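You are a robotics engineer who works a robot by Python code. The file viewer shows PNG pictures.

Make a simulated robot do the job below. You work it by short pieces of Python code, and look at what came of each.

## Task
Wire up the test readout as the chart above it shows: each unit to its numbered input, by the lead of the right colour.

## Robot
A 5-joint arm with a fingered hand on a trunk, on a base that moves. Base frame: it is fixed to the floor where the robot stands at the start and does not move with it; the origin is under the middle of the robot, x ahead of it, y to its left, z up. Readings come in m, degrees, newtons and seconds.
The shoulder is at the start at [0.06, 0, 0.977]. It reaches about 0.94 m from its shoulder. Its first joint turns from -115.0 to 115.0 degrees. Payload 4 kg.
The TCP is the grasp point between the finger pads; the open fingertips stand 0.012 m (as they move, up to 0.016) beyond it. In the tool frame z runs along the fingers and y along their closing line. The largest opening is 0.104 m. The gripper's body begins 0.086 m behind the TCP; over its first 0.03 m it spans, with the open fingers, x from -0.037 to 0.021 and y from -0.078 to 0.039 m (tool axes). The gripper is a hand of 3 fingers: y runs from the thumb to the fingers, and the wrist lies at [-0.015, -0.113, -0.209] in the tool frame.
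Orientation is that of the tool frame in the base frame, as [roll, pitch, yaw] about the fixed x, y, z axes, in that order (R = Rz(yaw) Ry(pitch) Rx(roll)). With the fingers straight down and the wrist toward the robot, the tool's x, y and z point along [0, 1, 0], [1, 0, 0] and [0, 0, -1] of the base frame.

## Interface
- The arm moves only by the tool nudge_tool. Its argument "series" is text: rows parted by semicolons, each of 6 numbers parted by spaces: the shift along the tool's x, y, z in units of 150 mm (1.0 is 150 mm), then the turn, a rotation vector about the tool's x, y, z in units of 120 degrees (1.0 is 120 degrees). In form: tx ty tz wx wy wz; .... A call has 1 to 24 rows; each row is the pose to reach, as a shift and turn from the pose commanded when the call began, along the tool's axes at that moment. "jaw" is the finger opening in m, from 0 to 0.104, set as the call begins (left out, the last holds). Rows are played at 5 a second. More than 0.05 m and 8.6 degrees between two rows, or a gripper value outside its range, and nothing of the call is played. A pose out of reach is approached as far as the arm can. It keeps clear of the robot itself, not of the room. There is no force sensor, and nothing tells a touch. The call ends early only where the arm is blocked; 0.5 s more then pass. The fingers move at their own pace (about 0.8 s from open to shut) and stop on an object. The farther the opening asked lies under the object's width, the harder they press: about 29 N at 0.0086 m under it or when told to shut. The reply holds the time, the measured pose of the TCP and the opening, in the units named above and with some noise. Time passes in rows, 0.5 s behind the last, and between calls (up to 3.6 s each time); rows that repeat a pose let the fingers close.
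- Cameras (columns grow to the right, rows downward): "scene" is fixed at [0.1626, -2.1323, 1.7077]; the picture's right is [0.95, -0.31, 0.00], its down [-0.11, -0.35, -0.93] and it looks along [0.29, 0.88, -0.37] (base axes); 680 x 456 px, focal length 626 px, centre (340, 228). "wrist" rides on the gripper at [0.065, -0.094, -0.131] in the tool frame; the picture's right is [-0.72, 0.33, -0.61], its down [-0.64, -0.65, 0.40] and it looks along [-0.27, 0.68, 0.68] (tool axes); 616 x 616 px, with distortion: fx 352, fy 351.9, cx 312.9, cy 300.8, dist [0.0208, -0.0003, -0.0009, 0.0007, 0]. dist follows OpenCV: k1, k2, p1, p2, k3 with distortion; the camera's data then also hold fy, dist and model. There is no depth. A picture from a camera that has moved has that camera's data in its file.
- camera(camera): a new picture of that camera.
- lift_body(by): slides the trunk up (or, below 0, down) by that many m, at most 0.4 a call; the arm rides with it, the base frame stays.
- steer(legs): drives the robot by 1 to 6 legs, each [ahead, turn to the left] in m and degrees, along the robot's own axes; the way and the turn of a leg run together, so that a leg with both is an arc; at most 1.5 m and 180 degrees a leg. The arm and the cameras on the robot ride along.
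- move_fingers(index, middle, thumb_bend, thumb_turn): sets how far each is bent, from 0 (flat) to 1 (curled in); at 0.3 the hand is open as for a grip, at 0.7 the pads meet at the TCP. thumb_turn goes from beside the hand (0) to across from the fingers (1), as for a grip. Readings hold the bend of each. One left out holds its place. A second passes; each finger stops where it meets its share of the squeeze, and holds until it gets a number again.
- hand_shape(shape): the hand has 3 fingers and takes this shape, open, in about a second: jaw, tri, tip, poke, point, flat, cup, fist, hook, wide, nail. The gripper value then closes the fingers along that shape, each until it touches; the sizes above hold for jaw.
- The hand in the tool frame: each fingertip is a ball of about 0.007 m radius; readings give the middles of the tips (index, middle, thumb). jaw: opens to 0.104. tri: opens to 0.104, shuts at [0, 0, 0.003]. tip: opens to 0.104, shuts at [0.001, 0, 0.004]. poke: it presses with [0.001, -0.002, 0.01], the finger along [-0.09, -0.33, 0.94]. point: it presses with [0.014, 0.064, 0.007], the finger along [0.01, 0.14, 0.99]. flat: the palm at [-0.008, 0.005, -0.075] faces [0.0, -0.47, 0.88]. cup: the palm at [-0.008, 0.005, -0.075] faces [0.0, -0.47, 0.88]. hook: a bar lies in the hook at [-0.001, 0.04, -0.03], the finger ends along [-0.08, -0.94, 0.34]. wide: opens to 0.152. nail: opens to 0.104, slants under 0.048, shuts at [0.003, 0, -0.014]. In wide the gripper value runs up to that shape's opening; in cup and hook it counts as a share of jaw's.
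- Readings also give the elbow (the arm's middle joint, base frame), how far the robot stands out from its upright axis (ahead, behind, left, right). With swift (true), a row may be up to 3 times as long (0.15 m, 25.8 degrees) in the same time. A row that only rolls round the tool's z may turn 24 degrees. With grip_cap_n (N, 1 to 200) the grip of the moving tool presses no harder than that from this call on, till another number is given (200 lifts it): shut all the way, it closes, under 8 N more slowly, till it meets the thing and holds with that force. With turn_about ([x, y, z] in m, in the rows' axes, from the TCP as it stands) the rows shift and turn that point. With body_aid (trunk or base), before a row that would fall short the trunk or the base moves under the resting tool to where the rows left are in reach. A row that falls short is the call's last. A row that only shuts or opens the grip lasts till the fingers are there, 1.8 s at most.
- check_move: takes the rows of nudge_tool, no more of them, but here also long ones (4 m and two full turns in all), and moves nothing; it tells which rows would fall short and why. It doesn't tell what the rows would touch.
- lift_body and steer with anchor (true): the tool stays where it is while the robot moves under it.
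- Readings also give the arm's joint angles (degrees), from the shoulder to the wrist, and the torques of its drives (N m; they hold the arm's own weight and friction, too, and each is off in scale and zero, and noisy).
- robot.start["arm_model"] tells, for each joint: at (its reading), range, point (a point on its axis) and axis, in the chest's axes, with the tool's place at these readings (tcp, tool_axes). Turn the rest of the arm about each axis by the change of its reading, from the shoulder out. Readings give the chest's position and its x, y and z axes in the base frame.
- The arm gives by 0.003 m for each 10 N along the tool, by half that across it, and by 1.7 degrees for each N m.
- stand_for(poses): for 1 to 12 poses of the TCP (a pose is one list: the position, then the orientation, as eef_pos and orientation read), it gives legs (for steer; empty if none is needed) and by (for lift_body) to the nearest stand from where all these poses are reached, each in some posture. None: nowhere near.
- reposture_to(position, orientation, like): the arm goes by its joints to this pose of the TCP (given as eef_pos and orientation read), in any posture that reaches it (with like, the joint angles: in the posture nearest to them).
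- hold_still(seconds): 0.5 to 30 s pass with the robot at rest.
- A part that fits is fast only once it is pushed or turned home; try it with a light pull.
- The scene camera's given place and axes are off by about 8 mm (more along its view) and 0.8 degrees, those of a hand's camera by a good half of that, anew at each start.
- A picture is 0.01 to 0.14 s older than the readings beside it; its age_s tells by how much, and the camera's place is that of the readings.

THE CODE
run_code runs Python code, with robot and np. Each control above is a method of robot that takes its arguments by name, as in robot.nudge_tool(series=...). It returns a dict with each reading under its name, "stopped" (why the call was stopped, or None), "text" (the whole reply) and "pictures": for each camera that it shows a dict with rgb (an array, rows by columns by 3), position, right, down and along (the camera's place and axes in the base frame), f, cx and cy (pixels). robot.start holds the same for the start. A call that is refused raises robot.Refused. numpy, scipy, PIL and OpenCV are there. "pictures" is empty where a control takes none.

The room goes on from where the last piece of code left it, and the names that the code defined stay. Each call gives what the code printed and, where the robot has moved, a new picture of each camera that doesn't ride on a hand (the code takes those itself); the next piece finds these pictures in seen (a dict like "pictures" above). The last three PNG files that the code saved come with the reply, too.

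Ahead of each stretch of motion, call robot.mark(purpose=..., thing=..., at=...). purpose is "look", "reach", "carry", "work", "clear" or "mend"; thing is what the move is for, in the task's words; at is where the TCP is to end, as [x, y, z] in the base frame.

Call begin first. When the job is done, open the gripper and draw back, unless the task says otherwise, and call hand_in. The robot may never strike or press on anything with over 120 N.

Request:
begin()

```text
The code runs in /workdir/runs/start0.
time_s: 0.0
eef_pos: [0.2654, -0.461, 1.3395]
orientation: [179.9, -0.5, 21.6]
finger_gap: 0.1035
shape: jaw
bend: [0.3, 0.3, 0.3, 0.97]
fingertips: [[0.0059, 0.0587, 0.0031], [-0.011, 0.0587, 0.0042], [-0.0003, -0.0588, 0.0023]]
joint angles: [67.7, 20.9, 0.0, 26.3, 0.0, 95.9, 0.9]
joint torques: [1.09, -14.8, -1.2, -5.98, -0.07, -0.94, -0.11]
elbow: [0.1192, -0.1438, 1.2804]
trunk travel left (down, up): [-0.49, 0.5]
robot x, y, heading: [-0.0021, 0.0021, 0.1]
stands out: [0.303, 0.286, 0.326, 0.538]
chest position: [-0.0001, -0.0009, 0.9774]
chest axes: [[1.0, 0.0, 0.0], [0.0, 1.0, 0.0], [0.0, 0.0, 1.0]]
at 0 s; pictures: scene
```

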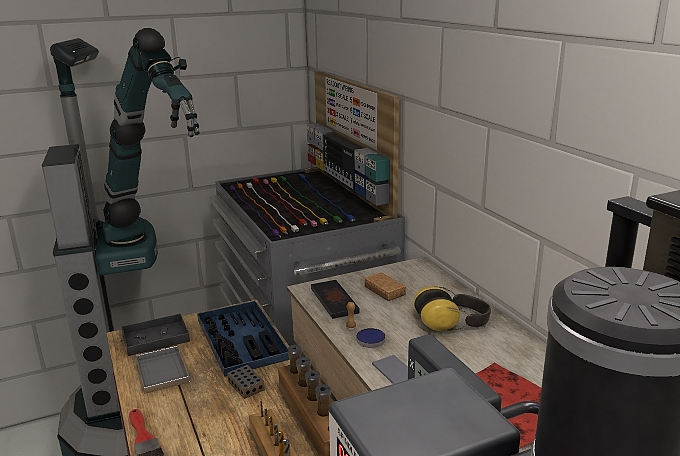

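```python
import numpy as np, json
from PIL import Image
print({k:v for k,v in robot.start.items() if k not in ('pictures','text')})
r=robot.camera(camera='wrist')
print(r['text'])
p=r['pictures']['wrist']; print({k:v for k,v in p.items() if k!='rgb'})
Image.fromarray(p['rgb']).save('w0.png')
s=robot.camera(camera='scene')['pictures']['scene']; print({k:v for k,v in s.items() if k!='rgb'})
Image.fromarray(s['rgb']).crop((200,60,420,260)).resize((1320,1200),Image.LANCZOS).save('s0.png')
```

```text
{'stopped': None, 'time_s': 0.0, 'eef_pos': [0.2654, -0.461, 1.3395], 'orientation': [179.9, -0.5, 21.6], 'finger_gap': 0.1035, 'shape': 'jaw', 'bend': [0.3, 0.3, 0.3, 0.97], 'fingertips': [[0.0059, 0.0587, 0.0031], [-0.011, 0.0587, 0.0042], [-0.0003, -0.0588, 0.0023]], 'joint angles': [67.7, 20.9, 0.0, 26.3, 0.0, 95.9, 0.9], 'joint torques': [1.09, -14.8, -1.2, -5.98, -0.07, -0.94, -0.11], 'elbow': [0.1192, -0.1438, 1.2804], 'trunk travel left (down, up)': [-0.49, 0.5], 'robot x, y, heading': [-0.0021, 0.0021, 0.1], 'stands out': [0.303, 0.286, 0.326, 0.538], 'chest position': [-0.0001, -0.0009, 0.9774], 'chest axes': [[1.0, 0.0, 0.0], [0.0, 1.0, 0.0], [0.0, 0.0, 1.0]], 'arm_model': {'at': [67.65, 20.86, 0.0, 26.29, 0.0, 95.86, 0.9], 'range': [[-112.0, 112.0], [-18.0, 155.0], [0.0, 0.0], [2.0, 147.0], [0.0, 0.0], [-115.0, 115.0], [-172.0, 172.0]], 'point': [[0.06, 0.0, -0.0999], [0.06, 0.0, 0.0001], [0.0738, -0.0335, 0.0952], [0.1192, -0.144, 0.3039], [0.1412, -0.1974, 0.4085], [0.2084, -0.3609, 0.5725], [0.2244, -0.3999, 0.5166]], 'axis': [[0.0, 0.0, -1.0], [0.9249, 0.3802, 0.0], [0.0, 0.0, 0.0], [0.9249, 0.3802, 0.0], [0.0, 0.0, 0.0], [0.9249, 0.3802, 0.0], [0.2288, -0.5566, -0.7987]], 'slides': [False, False, False, False, False, False, False], 'tcp': [0.2661, -0.4601, 0.3634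], 'tool_axes': [[0.9295, 0.3686, 0.0094], [0.3687, -0.9296, -0.0001], [0.0087, 0.0036, -1.0]]}}
taken
{'position': array([ 0.2917, -0.3499,  1.4719]), 'right': array([-0.5533, -0.5705,  0.607 ]), 'down': array([-0.8329,  0.3722, -0.4095]), 'along': array([ 0.0077, -0.7321, -0.6811]), 'f': 352.0, 'cx': 312.9, 'cy': 300.8, 'fy': 351.9, 'dist': array([ 0.0208, -0.0003, -0.0009,  0.0007,  0.    ]), 'model': 'radial', 'age_s': 0.024}
{'position': array([ 0.1626, -2.1323,  1.7077]), 'right': array([ 0.9494, -0.314 ,  0.    ]), 'down': array([-0.1149, -0.3476, -0.9306]), 'along': array([ 0.2922,  0.8835, -0.3661]), 'f': 626.4, 'cx': 340.0, 'cy': 228.0, 'age_s': 0.057}
at 0 s; pictures: w0.png, s0.png
```

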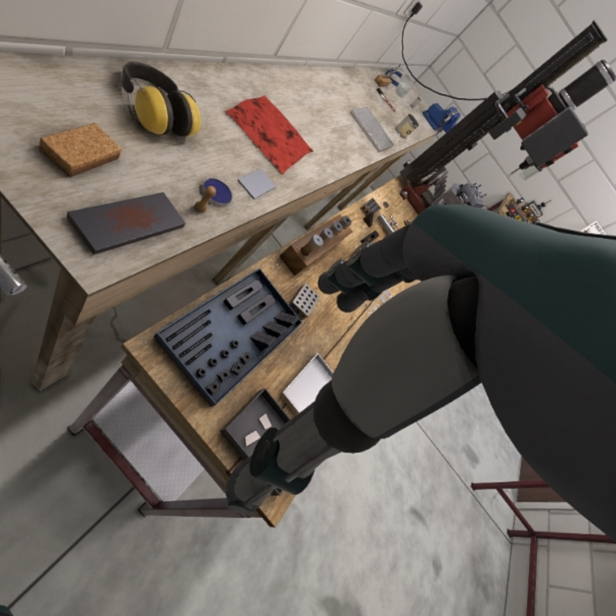

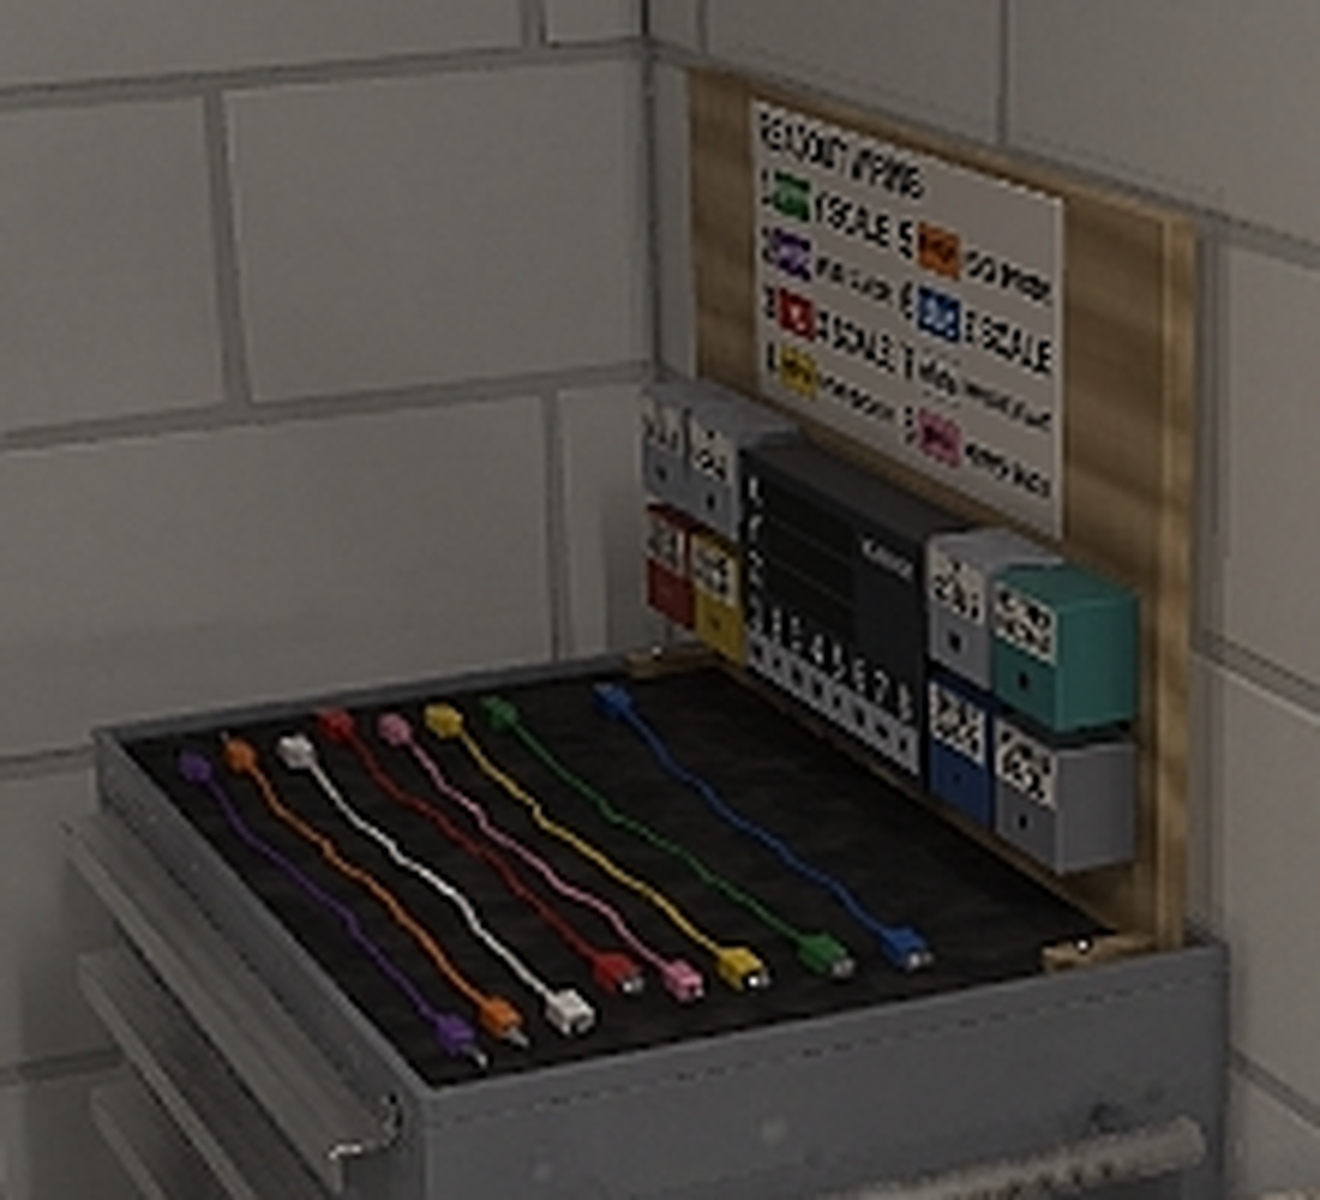

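```python
import cv2
from scipy.spatial.transform import Rotation as Rot
from scipy.optimize import least_squares
np.set_printoptions(precision=4,suppress=True,linewidth=160)
AM=robot.start['arm_model']
JI=[0,1,3,5,6]
Q0=np.array(AM['at'])[JI]; PT=np.array(AM['point'])[JI]; AX=np.array(AM['axis'])[JI]; AX/=np.linalg.norm(AX,axis=1)[:,None]
RNG=np.array(AM['range'])[JI]
def ortho(M):
    u,s,vt=np.linalg.svd(M); return u@vt
def Rrpy(o): return Rot.from_euler('xyz',o,degrees=True).as_matrix()
print(Rrpy(robot.start['orientation']))
R0=ortho(np.array(AM['tool_axes']).T); P0=np.array(AM['tcp'])
print(R0)
def fk_chest(q,allp=False):
    R=np.eye(3); t=np.zeros(3); pts=[]
    for i in range(5):
        pts.append(R@PT[i]+t)
        Ri=Rot.from_rotvec(AX[i]*np.radians(q[i]-Q0[i])).as_matrix()
        t=t+R@(PT[i]-Ri@PT[i]); R=R@Ri
    if allp: return R@P0+t,R@R0,pts
    return R@P0+t,R@R0
print('roll axis in tool',R0.T@AX[4],'pt',R0.T@(PT[4]-P0),'wrist',R0.T@(PT[3]-P0))
print(np.linalg.norm(PT[2]-PT[1]),np.linalg.norm(PT[3]-PT[2]))
print(fk_chest([0,0,0,0,0],True))
def ray(p,uv):
    K=np.array([[p['f'],0,p['cx']],[0,p.get('fy',p['f']),p['cy']],[0,0,1]])
    d=np.array(p.get('dist',np.zeros(5)),float)
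    n=cv2.undistortPoints(np.array([[uv]],float),K,d)[0,0]
    v=n[0]*np.array(p['right'])+n[1]*np.array(p['down'])+np.array(p['along'])
    return np.array(p['position']),v/np.linalg.norm(v)
def proj(p,X):
    X=np.atleast_2d(X)-p['position']
    c=np.stack([X@p['right'],X@p['down'],X@p['along']],1)
    K=np.array([[p['f'],0,p['cx']],[0,p.get('fy',p['f']),p['cy']],[0,0,1]])
    return cv2.projectPoints(c,np.zeros(3),np.zeros(3),K,np.array(p.get('dist',np.zeros(5)),float))[0][:,0]
def tri(obs):
    A=np.zeros((3,3));b=np.zeros(3);rs=[ray(p,uv) for p,uv in obs]
    for o,v in rs:
        M=np.eye(3)-np.outer(v,v);A+=M;b+=M@o
    X=np.linalg.solve(A,b)
    return X,[float(np.linalg.norm(np.cross(X-o,v))) for o,v in rs]
def onz(p,uv,z):
    o,v=ray(p,uv); return o+v*(z-o[2])/v[2]
W0=p;S0=s
print('bench corner',tri([(S0,(288,286)),(W0,(87,294))]))
print('handle',tri([(S0,(297,272)),(W0,(14,285))]))
print('cart corner',tri([(S0,(107,332)),(W0,(275,526))]))
print('blue',tri([(S0,(371,336)),(W0,(216,191))]))
for z in (0.8,0.85,0.9,0.95):
    print(z,[onz(S0,uv,z) for uv in [(216,181.5),(271,242),(404,217.5),(307,168)]])
Image.fromarray(s['rgb']).resize((1700,1140),Image.LANCZOS).save('s0.png')
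```

```text
[[ 0.9297  0.3681  0.0088]
 [ 0.3681 -0.9298  0.0016]
 [ 0.0087  0.0017 -1.    ]]
[[ 0.9295  0.3687  0.0087]
 [ 0.3686 -0.9296  0.0036]
 [ 0.0094 -0.0001 -1.    ]]
roll axis in tool [-0.      0.6018  0.7986] pt [-0.0151 -0.0714 -0.1533] wrist [-0.0151 -0.1135 -0.2092]
0.3413723480307097 0.35657847663592934
(array([0.0951, 0.0151, 0.9295]), array([[ 0.0002, -0.7987,  0.6017],
       [ 1.    ,  0.0001, -0.0001],
       [-0.    ,  0.6017,  0.7987]]), [array([ 0.06  ,  0.    , -0.0999]), array([0.06  , 0.    , 0.0001]), array([0.0973, 0.    , 0.3394]), array([0.0599, 0.    , 0.694 ]), array([0.0598, 0.    , 0.764 ])])
bench corner (array([ 0.5128, -0.5578,  0.8914]), [0.014395515850923092, 0.014395515850923378])
handle (array([ 0.5583, -0.4848,  0.8946]), [0.01509350846133431, 0.015093508461334773])
cart corner (array([ 0.0251, -0.6092,  0.8704]), [0.008985811426663545, 0.008985811426663461])
blue (array([ 0.6375, -0.9038,  0.901 ]), [0.01234664250950643, 0.012346642509506182])
0.8 [array([0.5073, 0.8365, 0.8   ]), array([0.5968, 0.0034, 0.8   ]), array([1.1755, 0.0877, 0.8   ]), array([0.9924, 0.9266, 0.8   ])]
0.85 [array([0.4883, 0.673 , 0.85  ]), array([ 0.5728, -0.1143,  0.85  ]), array([ 1.1197, -0.0346,  0.85  ]), array([0.9467, 0.7581, 0.85  ])]
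0.9 [array([0.4693, 0.5095, 0.9   ]), array([ 0.5489, -0.2319,  0.9   ]), array([ 1.0639, -0.1569,  0.9   ]), array([0.901 , 0.5896, 0.9   ])]
0.95 [array([0.4503, 0.3459, 0.95  ]), array([ 0.525 , -0.3495,  0.95  ]), array([ 1.0081, -0.2791,  0.95  ]), array([0.8553, 0.4211, 0.95  ])]
at 0 s; pictures: s0.png
```

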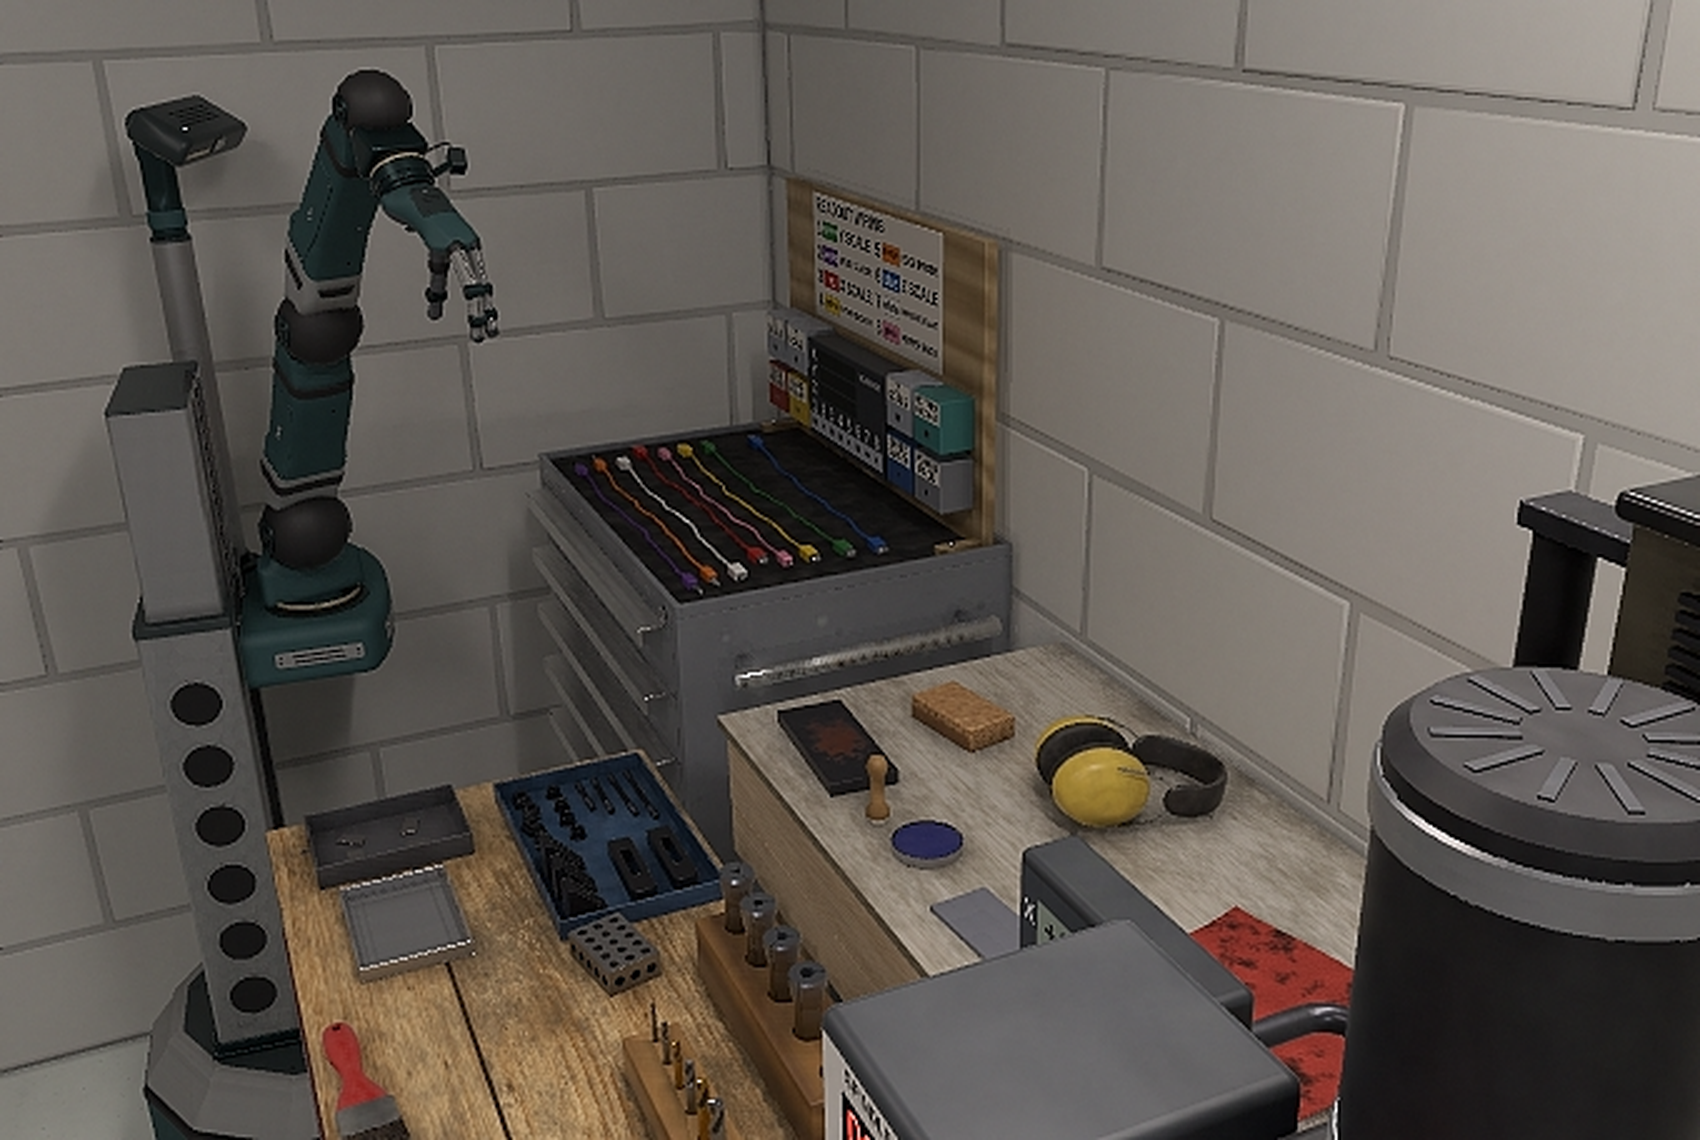

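```python
CAMP=np.array([0.065,-0.094,-0.131])
Rs=Rrpy(robot.start['orientation']); Ps=np.array(robot.start['eef_pos'])
CAMR=ortho(Rs.T@np.stack([W0['right'],W0['down'],W0['along']],1)); print(CAMR.T, Rs.T@(W0['position']-Ps))
def camat(P,R):
    c=dict(W0); M=R@CAMR; c.update(position=P+R@CAMP,right=M[:,0],down=M[:,1],along=M[:,2]); return c
HAND=np.array([(318,282),(335,262),(400,228),(430,206),(470,206),(616,236),(616,550),(540,480),(482,385),(420,412),(365,450),(335,452),(300,492),(240,507),(228,490),(245,455),(312,405),(335,360),(360,320),(338,308)])
zt=0.97
cab=np.array([onz(S0,uv,zt) for uv in [(216,181.5),(271,242),(404,217.5),(307,168)]]);print(cab)
plugs_px=[(232.5,188),(240,186),(249,185),(256,181),(266,181.5),(274,180),(283,179),(302,176.5),(275.5,232),(283,229),(295,228.5),(302,222),(314,223),(323.5,221),(337,219),(351,217.5)]
PL=np.array([onz(S0,uv,zt) for uv in plugs_px]);print(PL)
def onplane(p,uv,X0,n):
    o,v=ray(p,uv); return o+v*((X0-o)@n)/(v@n)
e=cab[0]-cab[1];e/=np.linalg.norm(e);nn=np.array([e[1],-e[0],0]);print(nn)
X0=cab[2]-0.11*nn
SK=np.array([onplane(S0,uv,X0,nn) for uv in [(310.5,139),(318.5,143.5),(311,159),(319.5,164),(326,168.5),(350.5,184),(359,166.5),(370.5,173),(359.5,190),(370.5,197)]]);print(SK)
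CH=np.array([onplane(S0,uv,cab[2]-0.04*nn,nn) for uv in [(325,76),(377,93),(377,149),(326,125)]]);print(CH)
def preview(qs,name):
    ims=[]
    for q in qs:
        P,R=fk_chest(q);P=P+[0,0,0.977];c=camat(P,R);im=np.full((616,616,3),255,np.uint8)
        for pts,col in((PL,(255,0,0)),(SK,(0,0,255)),(CH,(0,160,0))):
            for X in pts:
                if (X-c['position'])@c['along']>0.02:
                    u=proj(c,X)[0];
                    if abs(u).max()<2000: cv2.circle(im,(int(u[0]),int(u[1])),5,col,-1)
        cv2.polylines(im,[HAND.astype(np.int32)],True,(0,0,0),2);cv2.rectangle(im,(0,0),(615,615),(0,0,0))
        cv2.putText(im,str(np.round(q))+str(np.round(P,2)),(5,600),0,0.5,(0,0,0))
        ims.append(im)
    while len(ims)%3: ims.append(ims[0]*0)
    Image.fromarray(np.vstack([np.hstack(ims[i:i+3]) for i in range(0,len(ims),3)])).save(name)
preview([[30,21,26,96,0],[15,21,26,96,0],[0,21,26,96,0],[20,10,50,70,0],[20,10,50,70,45],[20,10,50,70,-45]],'pv.png')
```

```text
[[-0.7191  0.3278 -0.6127]
 [-0.641  -0.6534  0.4028]
 [-0.2683  0.6824  0.68  ]] [ 0.0665 -0.0934 -0.132 ]
[[ 0.4427  0.2805  0.97  ]
 [ 0.5154 -0.3966  0.97  ]
 [ 0.9858 -0.3281  0.97  ]
 [ 0.837   0.3537  0.97  ]]
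[[ 0.4912  0.176   0.97  ]
 [ 0.5229  0.1921  0.97  ]
 [ 0.5584  0.1939  0.97  ]
 [ 0.5946  0.2373  0.97  ]
 [ 0.631   0.2183  0.97  ]
 [ 0.6655  0.2281  0.97  ]
 [ 0.7028  0.2301  0.97  ]
 [ 0.7843  0.2396  0.97  ]
 [ 0.5467 -0.3208  0.97  ]
 [ 0.5753 -0.303   0.97  ]
 [ 0.6129 -0.3108  0.97  ]
 [ 0.6494 -0.2614  0.97  ]
 [ 0.6844 -0.2826  0.97  ]
 [ 0.7194 -0.2748  0.97  ]
 [ 0.7677 -0.271   0.97  ]
 [ 0.8167 -0.2721  0.97  ]]
[0.9943 0.1068 0.    ]
[[ 0.8166  0.2171  1.1279]
 [ 0.8254  0.1352  1.1281]
 [ 0.8168  0.2155  1.0468]
 [ 0.8262  0.1278  1.0486]
 [ 0.8331  0.0642  1.0472]
 [ 0.8563 -0.152   1.0479]
 [ 0.8633 -0.2174  1.1284]
 [ 0.8724 -0.302   1.1285]
 [ 0.8639 -0.2233  1.0471]
 [ 0.8727 -0.3052  1.0473]]
[[ 0.8849  0.237   1.3669]
 [ 0.9313 -0.1955  1.3666]
 [ 0.9323 -0.2042  1.18  ]
 [ 0.8855  0.2311  1.1763]]
at 0 s; pictures: pv.png
```

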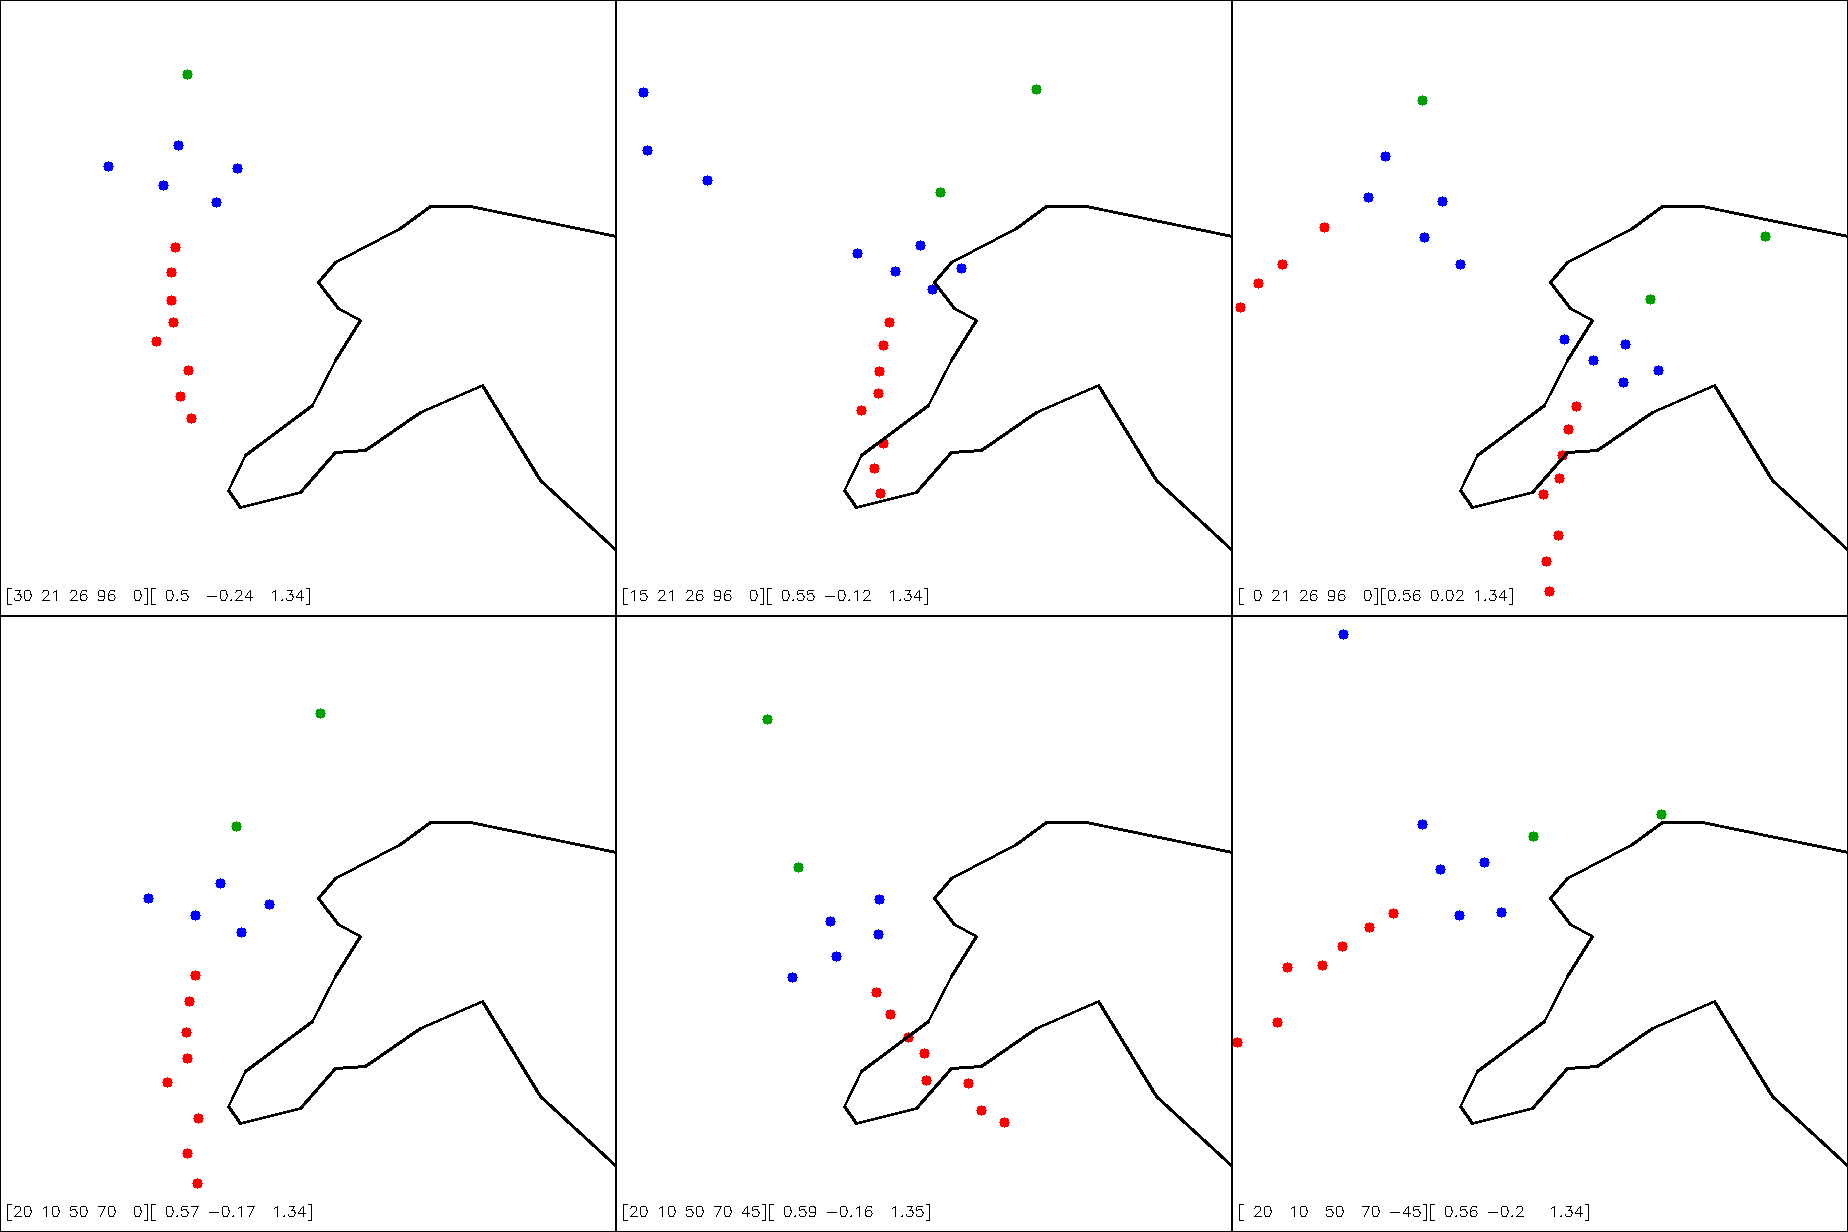

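```python
ST=dict(robot.start)
LOG=[]
def upd(r):
    global ST
    ST=r; LOG.append({k:v for k,v in r.items() if k not in('pictures',)}); return r
def curq(): return np.array(ST['joint angles'])[JI]
def chest(): return np.array(ST['chest position']),np.array(ST['chest axes']).T
def fk(q,ch=None):
    c,A=ch if ch is not None else chest(); P,R=fk_chest(q); return c+A@P,A@R
def meas(): return np.array(ST['eef_pos']),Rrpy(ST['orientation'])
def rows_from(poses,P,R):
    out=[]
    for Pi,Ri in poses:
        t=R.T@(Pi-P)/0.15; w=Rot.from_matrix(R.T@Ri).as_rotvec(degrees=True)/120
        out.append(' '.join('%.5f'%v for v in list(t)+list(w)))
    return '; '.join(out)
def brief(r):
    print('t',r.get('time_s'),'stopped',r['stopped'],'pos',r['eef_pos'],'ori',r['orientation'],'gap',r['finger_gap'],'q',np.array(r['joint angles'])[JI],'chest',r['chest position'],'tq',np.array(r['joint torques'])[JI])
PICS={}
def snap(name,cam='wrist',scale=2,save=True):
    p=robot.camera(camera=cam)['pictures'][cam]; p['st']={k:ST[k] for k in('eef_pos','orientation','joint angles','chest position','chest axes','finger_gap','fingertips')}; PICS[name]=p
    if save: Image.fromarray(p['rgb']).resize((p['rgb'].shape[1]*scale,p['rgb'].shape[0]*scale),Image.LANCZOS).save(name+'.png')
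    return p
q0=curq(); q1=np.array([20,12,47,76,0.])
n=11; ss=np.linspace(0,1,n+1)[1:]; ss=0.6*ss+0.4*(1-np.cos(np.pi*ss))/2
poses=[fk(q0+(q1-q0)*s_) for s_ in ss]
ser=rows_from(poses,*fk(q0))
print(robot.check_move(series=ser)['text'])
pp=[fk(q0)]+poses
print([round(np.linalg.norm(pp[i+1][0]-pp[i][0]),3) for i in range(n)])
```

```text
every row is in reach
fingertips at the last pose, as now bent (base frame): [[0.623, -0.182, 1.33], [0.618, -0.198, 1.329], [0.512, -0.148, 1.314]]
[np.float64(0.026), np.float64(0.033), np.float64(0.039), np.float64(0.044), np.float64(0.047), np.float64(0.048), np.float64(0.048), np.float64(0.045), np.float64(0.04), np.float64(0.035), np.float64(0.028)]
at 0 s; pictures: scene
```

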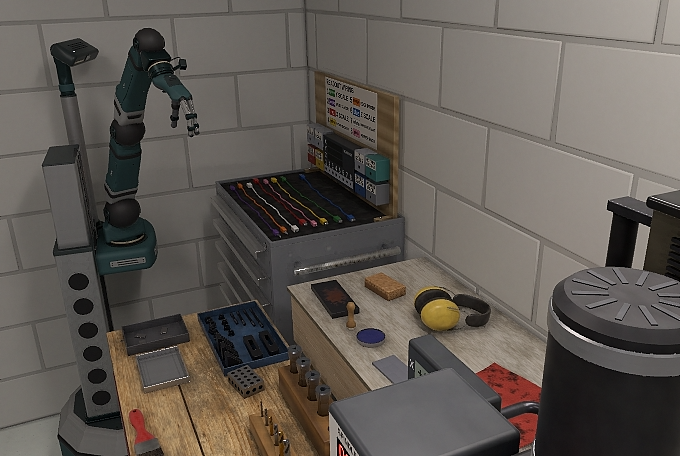

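```python
SREF=np.mean([robot.camera(camera='scene')['pictures']['scene']['rgb'].astype(float) for _ in range(12)],0)
robot.mark(purpose='look',thing='chart, readout and leads',at=[float(v) for v in poses[-1][0]])
r=upd(robot.nudge_tool(series=ser)); print(r['text']); print(fk(curq()),meas())
snap('w1')
```

```text
time_s: 2.9
eef_pos: [0.5656, -0.168, 1.3258]
orientation: [171.9, 0.3, 70.1]
finger_gap: 0.1035
shape: jaw
bend: [0.3, 0.3, 0.3, 0.97]
fingertips: [[0.0059, 0.0587, 0.0031], [-0.011, 0.0587, 0.0042], [-0.0003, -0.0588, 0.0023]]
joint angles: [20.0, 11.9, 0.0, 47.0, 0.0, 76.0, -0.3]
joint torques: [0.5, -13.45, -1.21, -6.66, -0.11, -1.09, -0.11]
elbow: [0.1597, -0.0355, 1.3006]
joints allow a turn about the tool's z of: [0.0, 0.0]
trunk travel left (down, up): [-0.49, 0.5]
robot x, y, heading: [-0.0021, 0.0021, 0.1]
stands out: [0.634, 0.286, 0.326, 0.326]
chest position: [-0.0, -0.0008, 0.9774]
chest axes: [[1.0, 0.0, -0.0001], [0.0, 1.0, -0.0001], [0.0001, 0.0001, 1.0]]
(array([ 0.5656, -0.1689,  1.3258]), array([[ 0.3385,  0.9317,  0.1313],
       [ 0.9409, -0.3346, -0.0513],
       [-0.0039,  0.1409, -0.99  ]])) (array([ 0.5656, -0.168 ,  1.3258]), array([[ 0.3404,  0.9312,  0.1307],
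       [ 0.9403, -0.3363, -0.0528],
       [-0.0052,  0.1409, -0.99  ]]))
at 3 s; pictures: scene, w1.png
```

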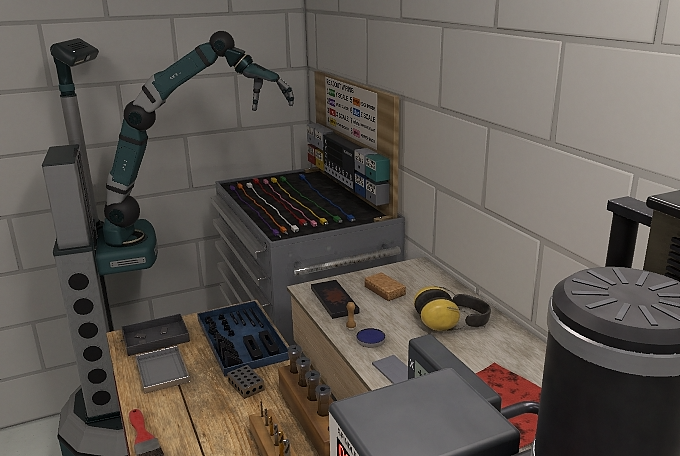

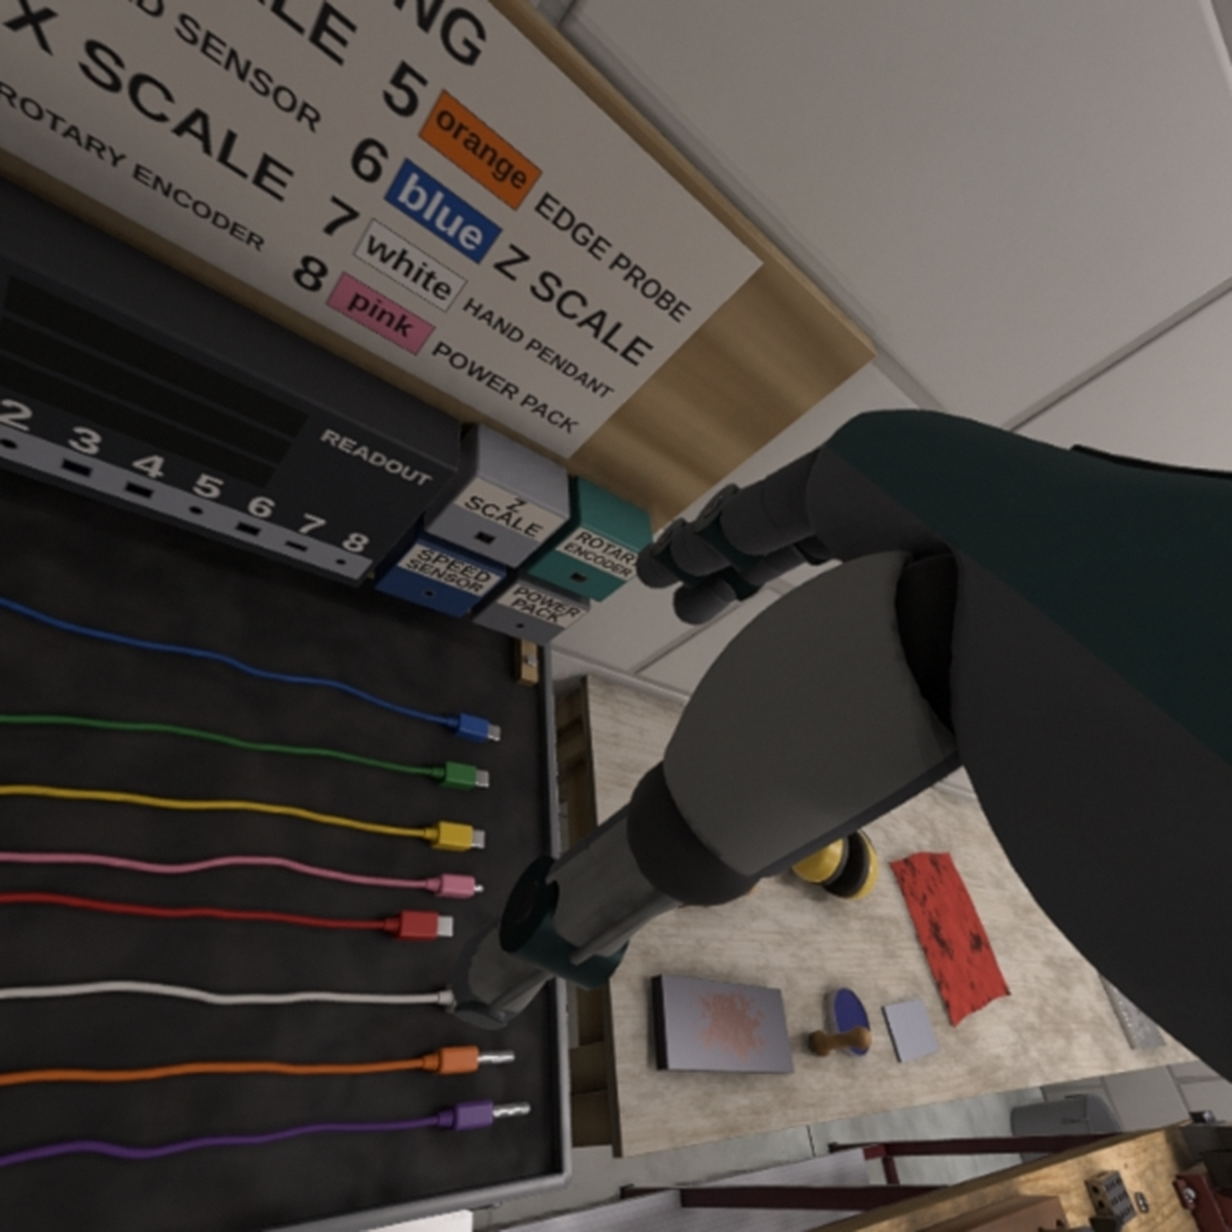

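```python
def avgsnap(name,cam='wrist',n=6):
    p=snap(name,cam,save=False)
    ims=[p['rgb'].astype(float)]+[robot.camera(camera=cam)['pictures'][cam]['rgb'].astype(float) for _ in range(n-1)]
    p['rgb']=np.clip(np.mean(ims,0)+.5,0,255).astype(np.uint8); return p
def crop(p,box,sc,name=None,gain=1.0,gam=1.0):
    a=np.clip(255*(p['rgb']/255.*gain)**gam,0,255).astype(np.uint8)
    im=Image.fromarray(a).crop(box).resize((int((box[2]-box[0])*sc),int((box[3]-box[1])*sc)),Image.BICUBIC)
    if name: im.save(name)
    return im
avgsnap('w1'); avgsnap('s1','scene')
crop(PICS['w1'],(0,190,330,400),5,'c1.png',gam=0.7)
preview([[-5,12,47,76,0],[-10,10,50,68,0],[-10,10,50,68,-20],[-15,10,50,68,0],[-12,5,55,65,0],[-12,5,55,65,20]],'pv.png')
```

```text
at 3 s; pictures: c1.png, pv.png
```

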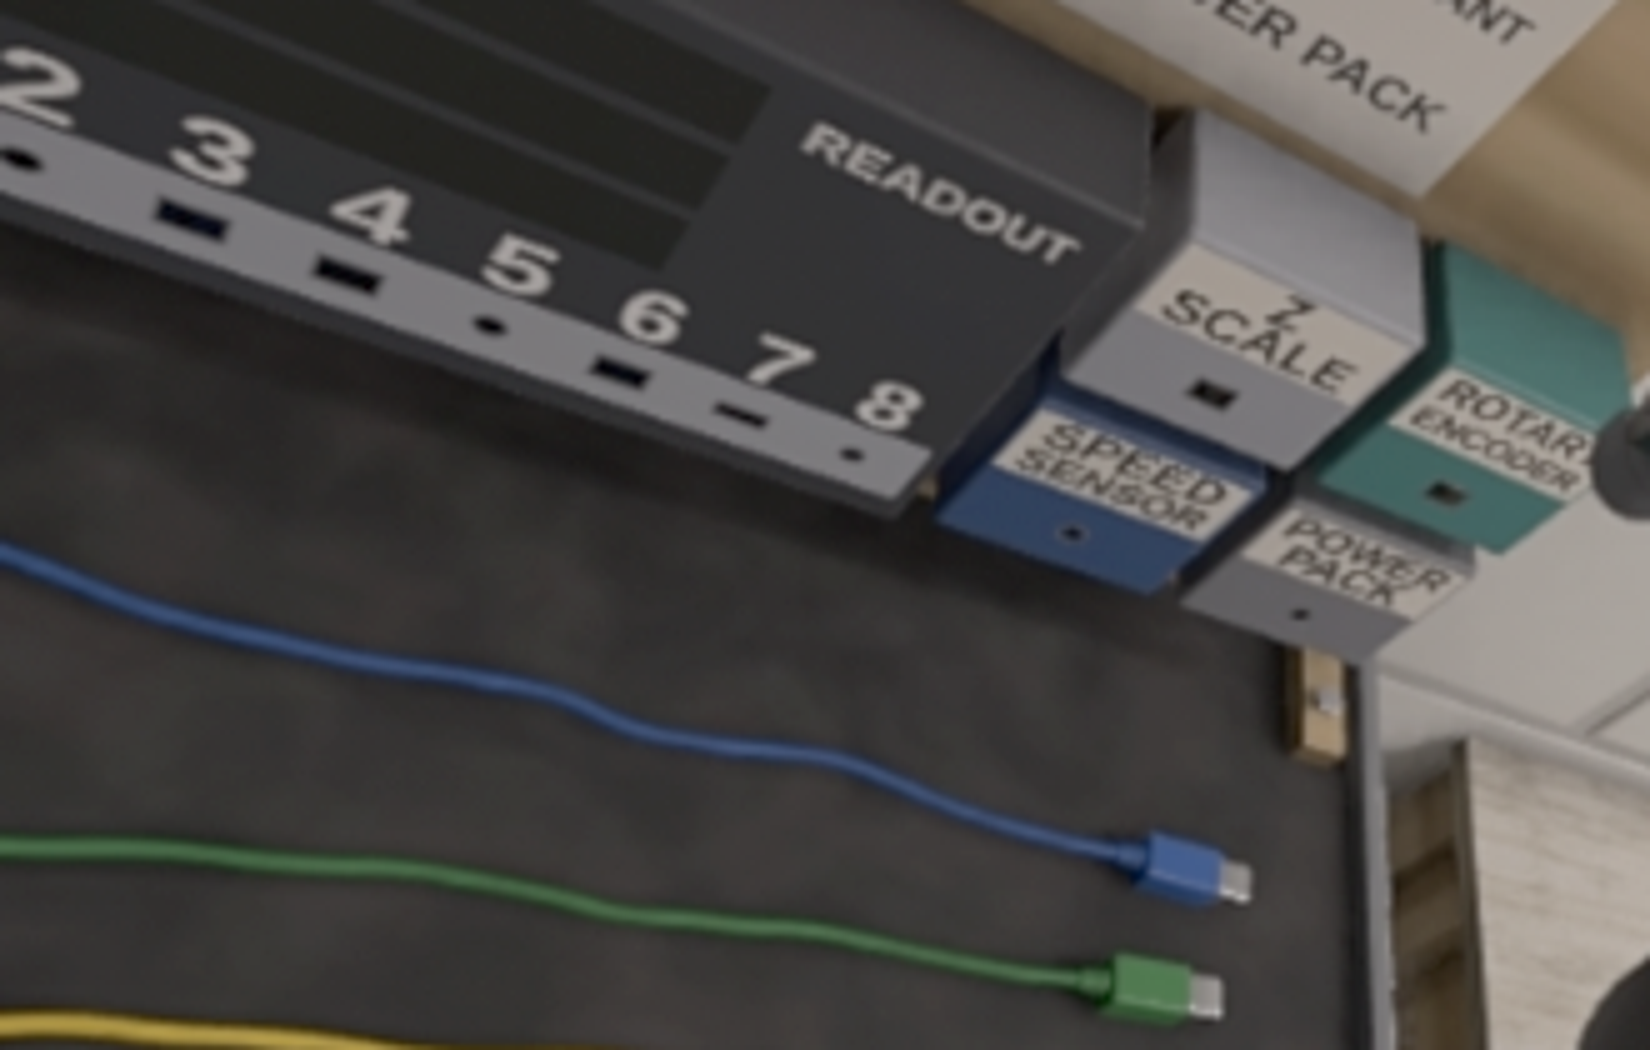

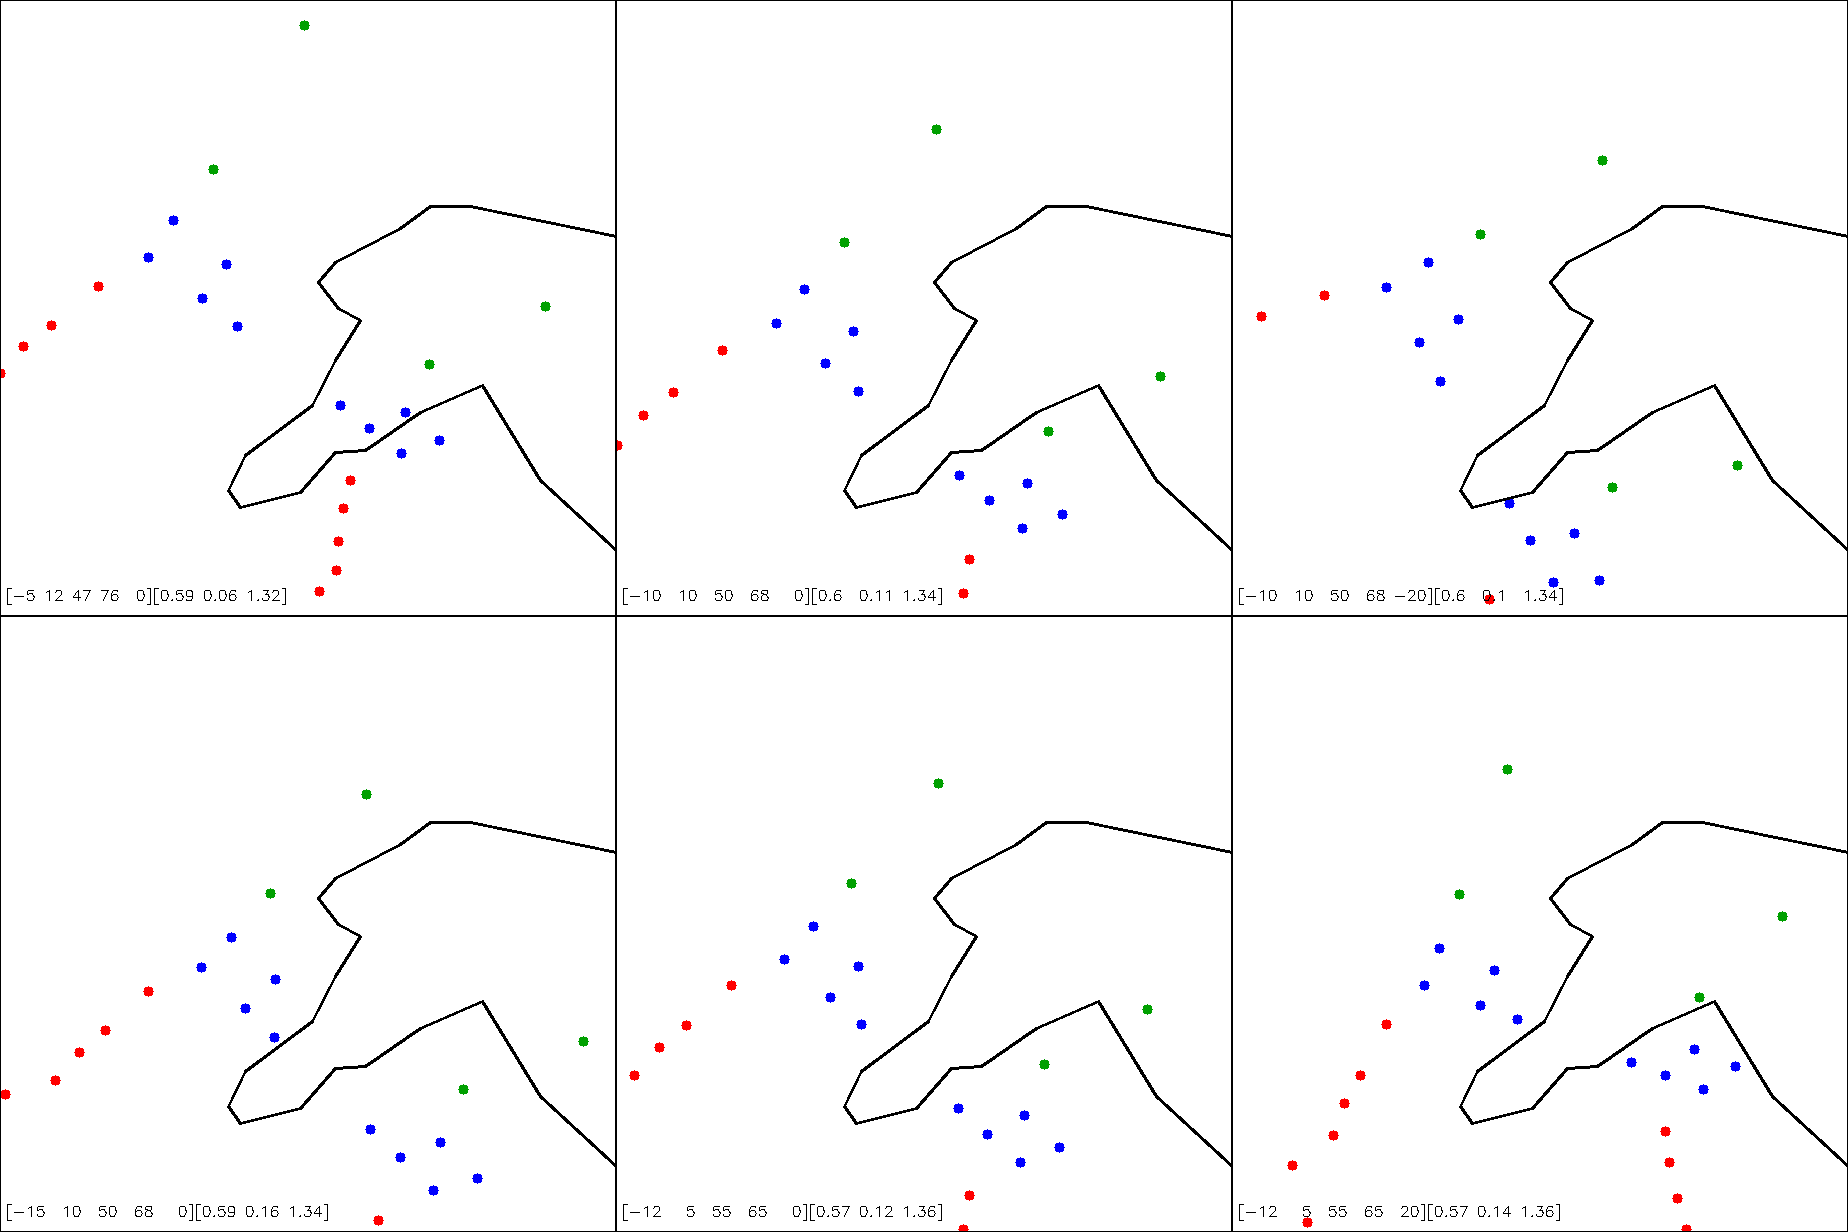

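```python
def jpath(qs,dmax=0.046,amax=8.0,ease=0.4):
    """poses along a polyline/spline in joint space"""
    qs=np.array(qs,float)
    u=np.linspace(0,len(qs)-1,120*(len(qs)-1)+1)
    if len(qs)>2:
        from scipy.interpolate import PchipInterpolator
        Q=PchipInterpolator(np.arange(len(qs)),qs)(u)
    else: Q=qs[0]+(qs[1]-qs[0])*u[:,None]
    F=[fk(q) for q in Q]
    d=[0]+[max(np.linalg.norm(F[i+1][0]-F[i][0])/dmax,np.degrees(Rot.from_matrix(F[i][1].T@F[i+1][1]).magnitude())/amax) for i in range(len(F)-1)]
    c=np.cumsum(d); n=max(1,int(np.ceil(c[-1]*(1+ease*0.571))))
    ss=np.linspace(0,1,n+1)[1:]; ss=(1-ease)*ss+ease*(1-np.cos(np.pi*ss))/2
    return [np.array([np.interp(s_*c[-1],c,Q[:,j]) for j in range(5)]) for s_ in ss]
q0=curq(); Qs=jpath([q0,[-13,10,50,76,10]]); poses=[fk(q) for q in Qs]; print(len(Qs))
robot.mark(purpose='look',thing='chart, left units and left plugs',at=[float(v) for v in poses[-1][0]])
r=upd(robot.nudge_tool(series=rows_from(poses,*fk(q0)))); brief(r)
avgsnap('s2','scene');crop(avgsnap('w2'),(0,0,616,616),2.5,'w2.png',gam=0.8)
```

```text
9
t 5.1 stopped None pos [0.5682, 0.1377, 1.3222] ori [173.2, -7.2, 95.3] gap 0.1035 q [-12.9  10.   50.1  75.7  10.2] chest [-0.0001, -0.0009, 0.9774] tq [  0.49 -12.53  -7.41  -0.93  -0.12]
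at 5 s; pictures: scene, w2.png
```

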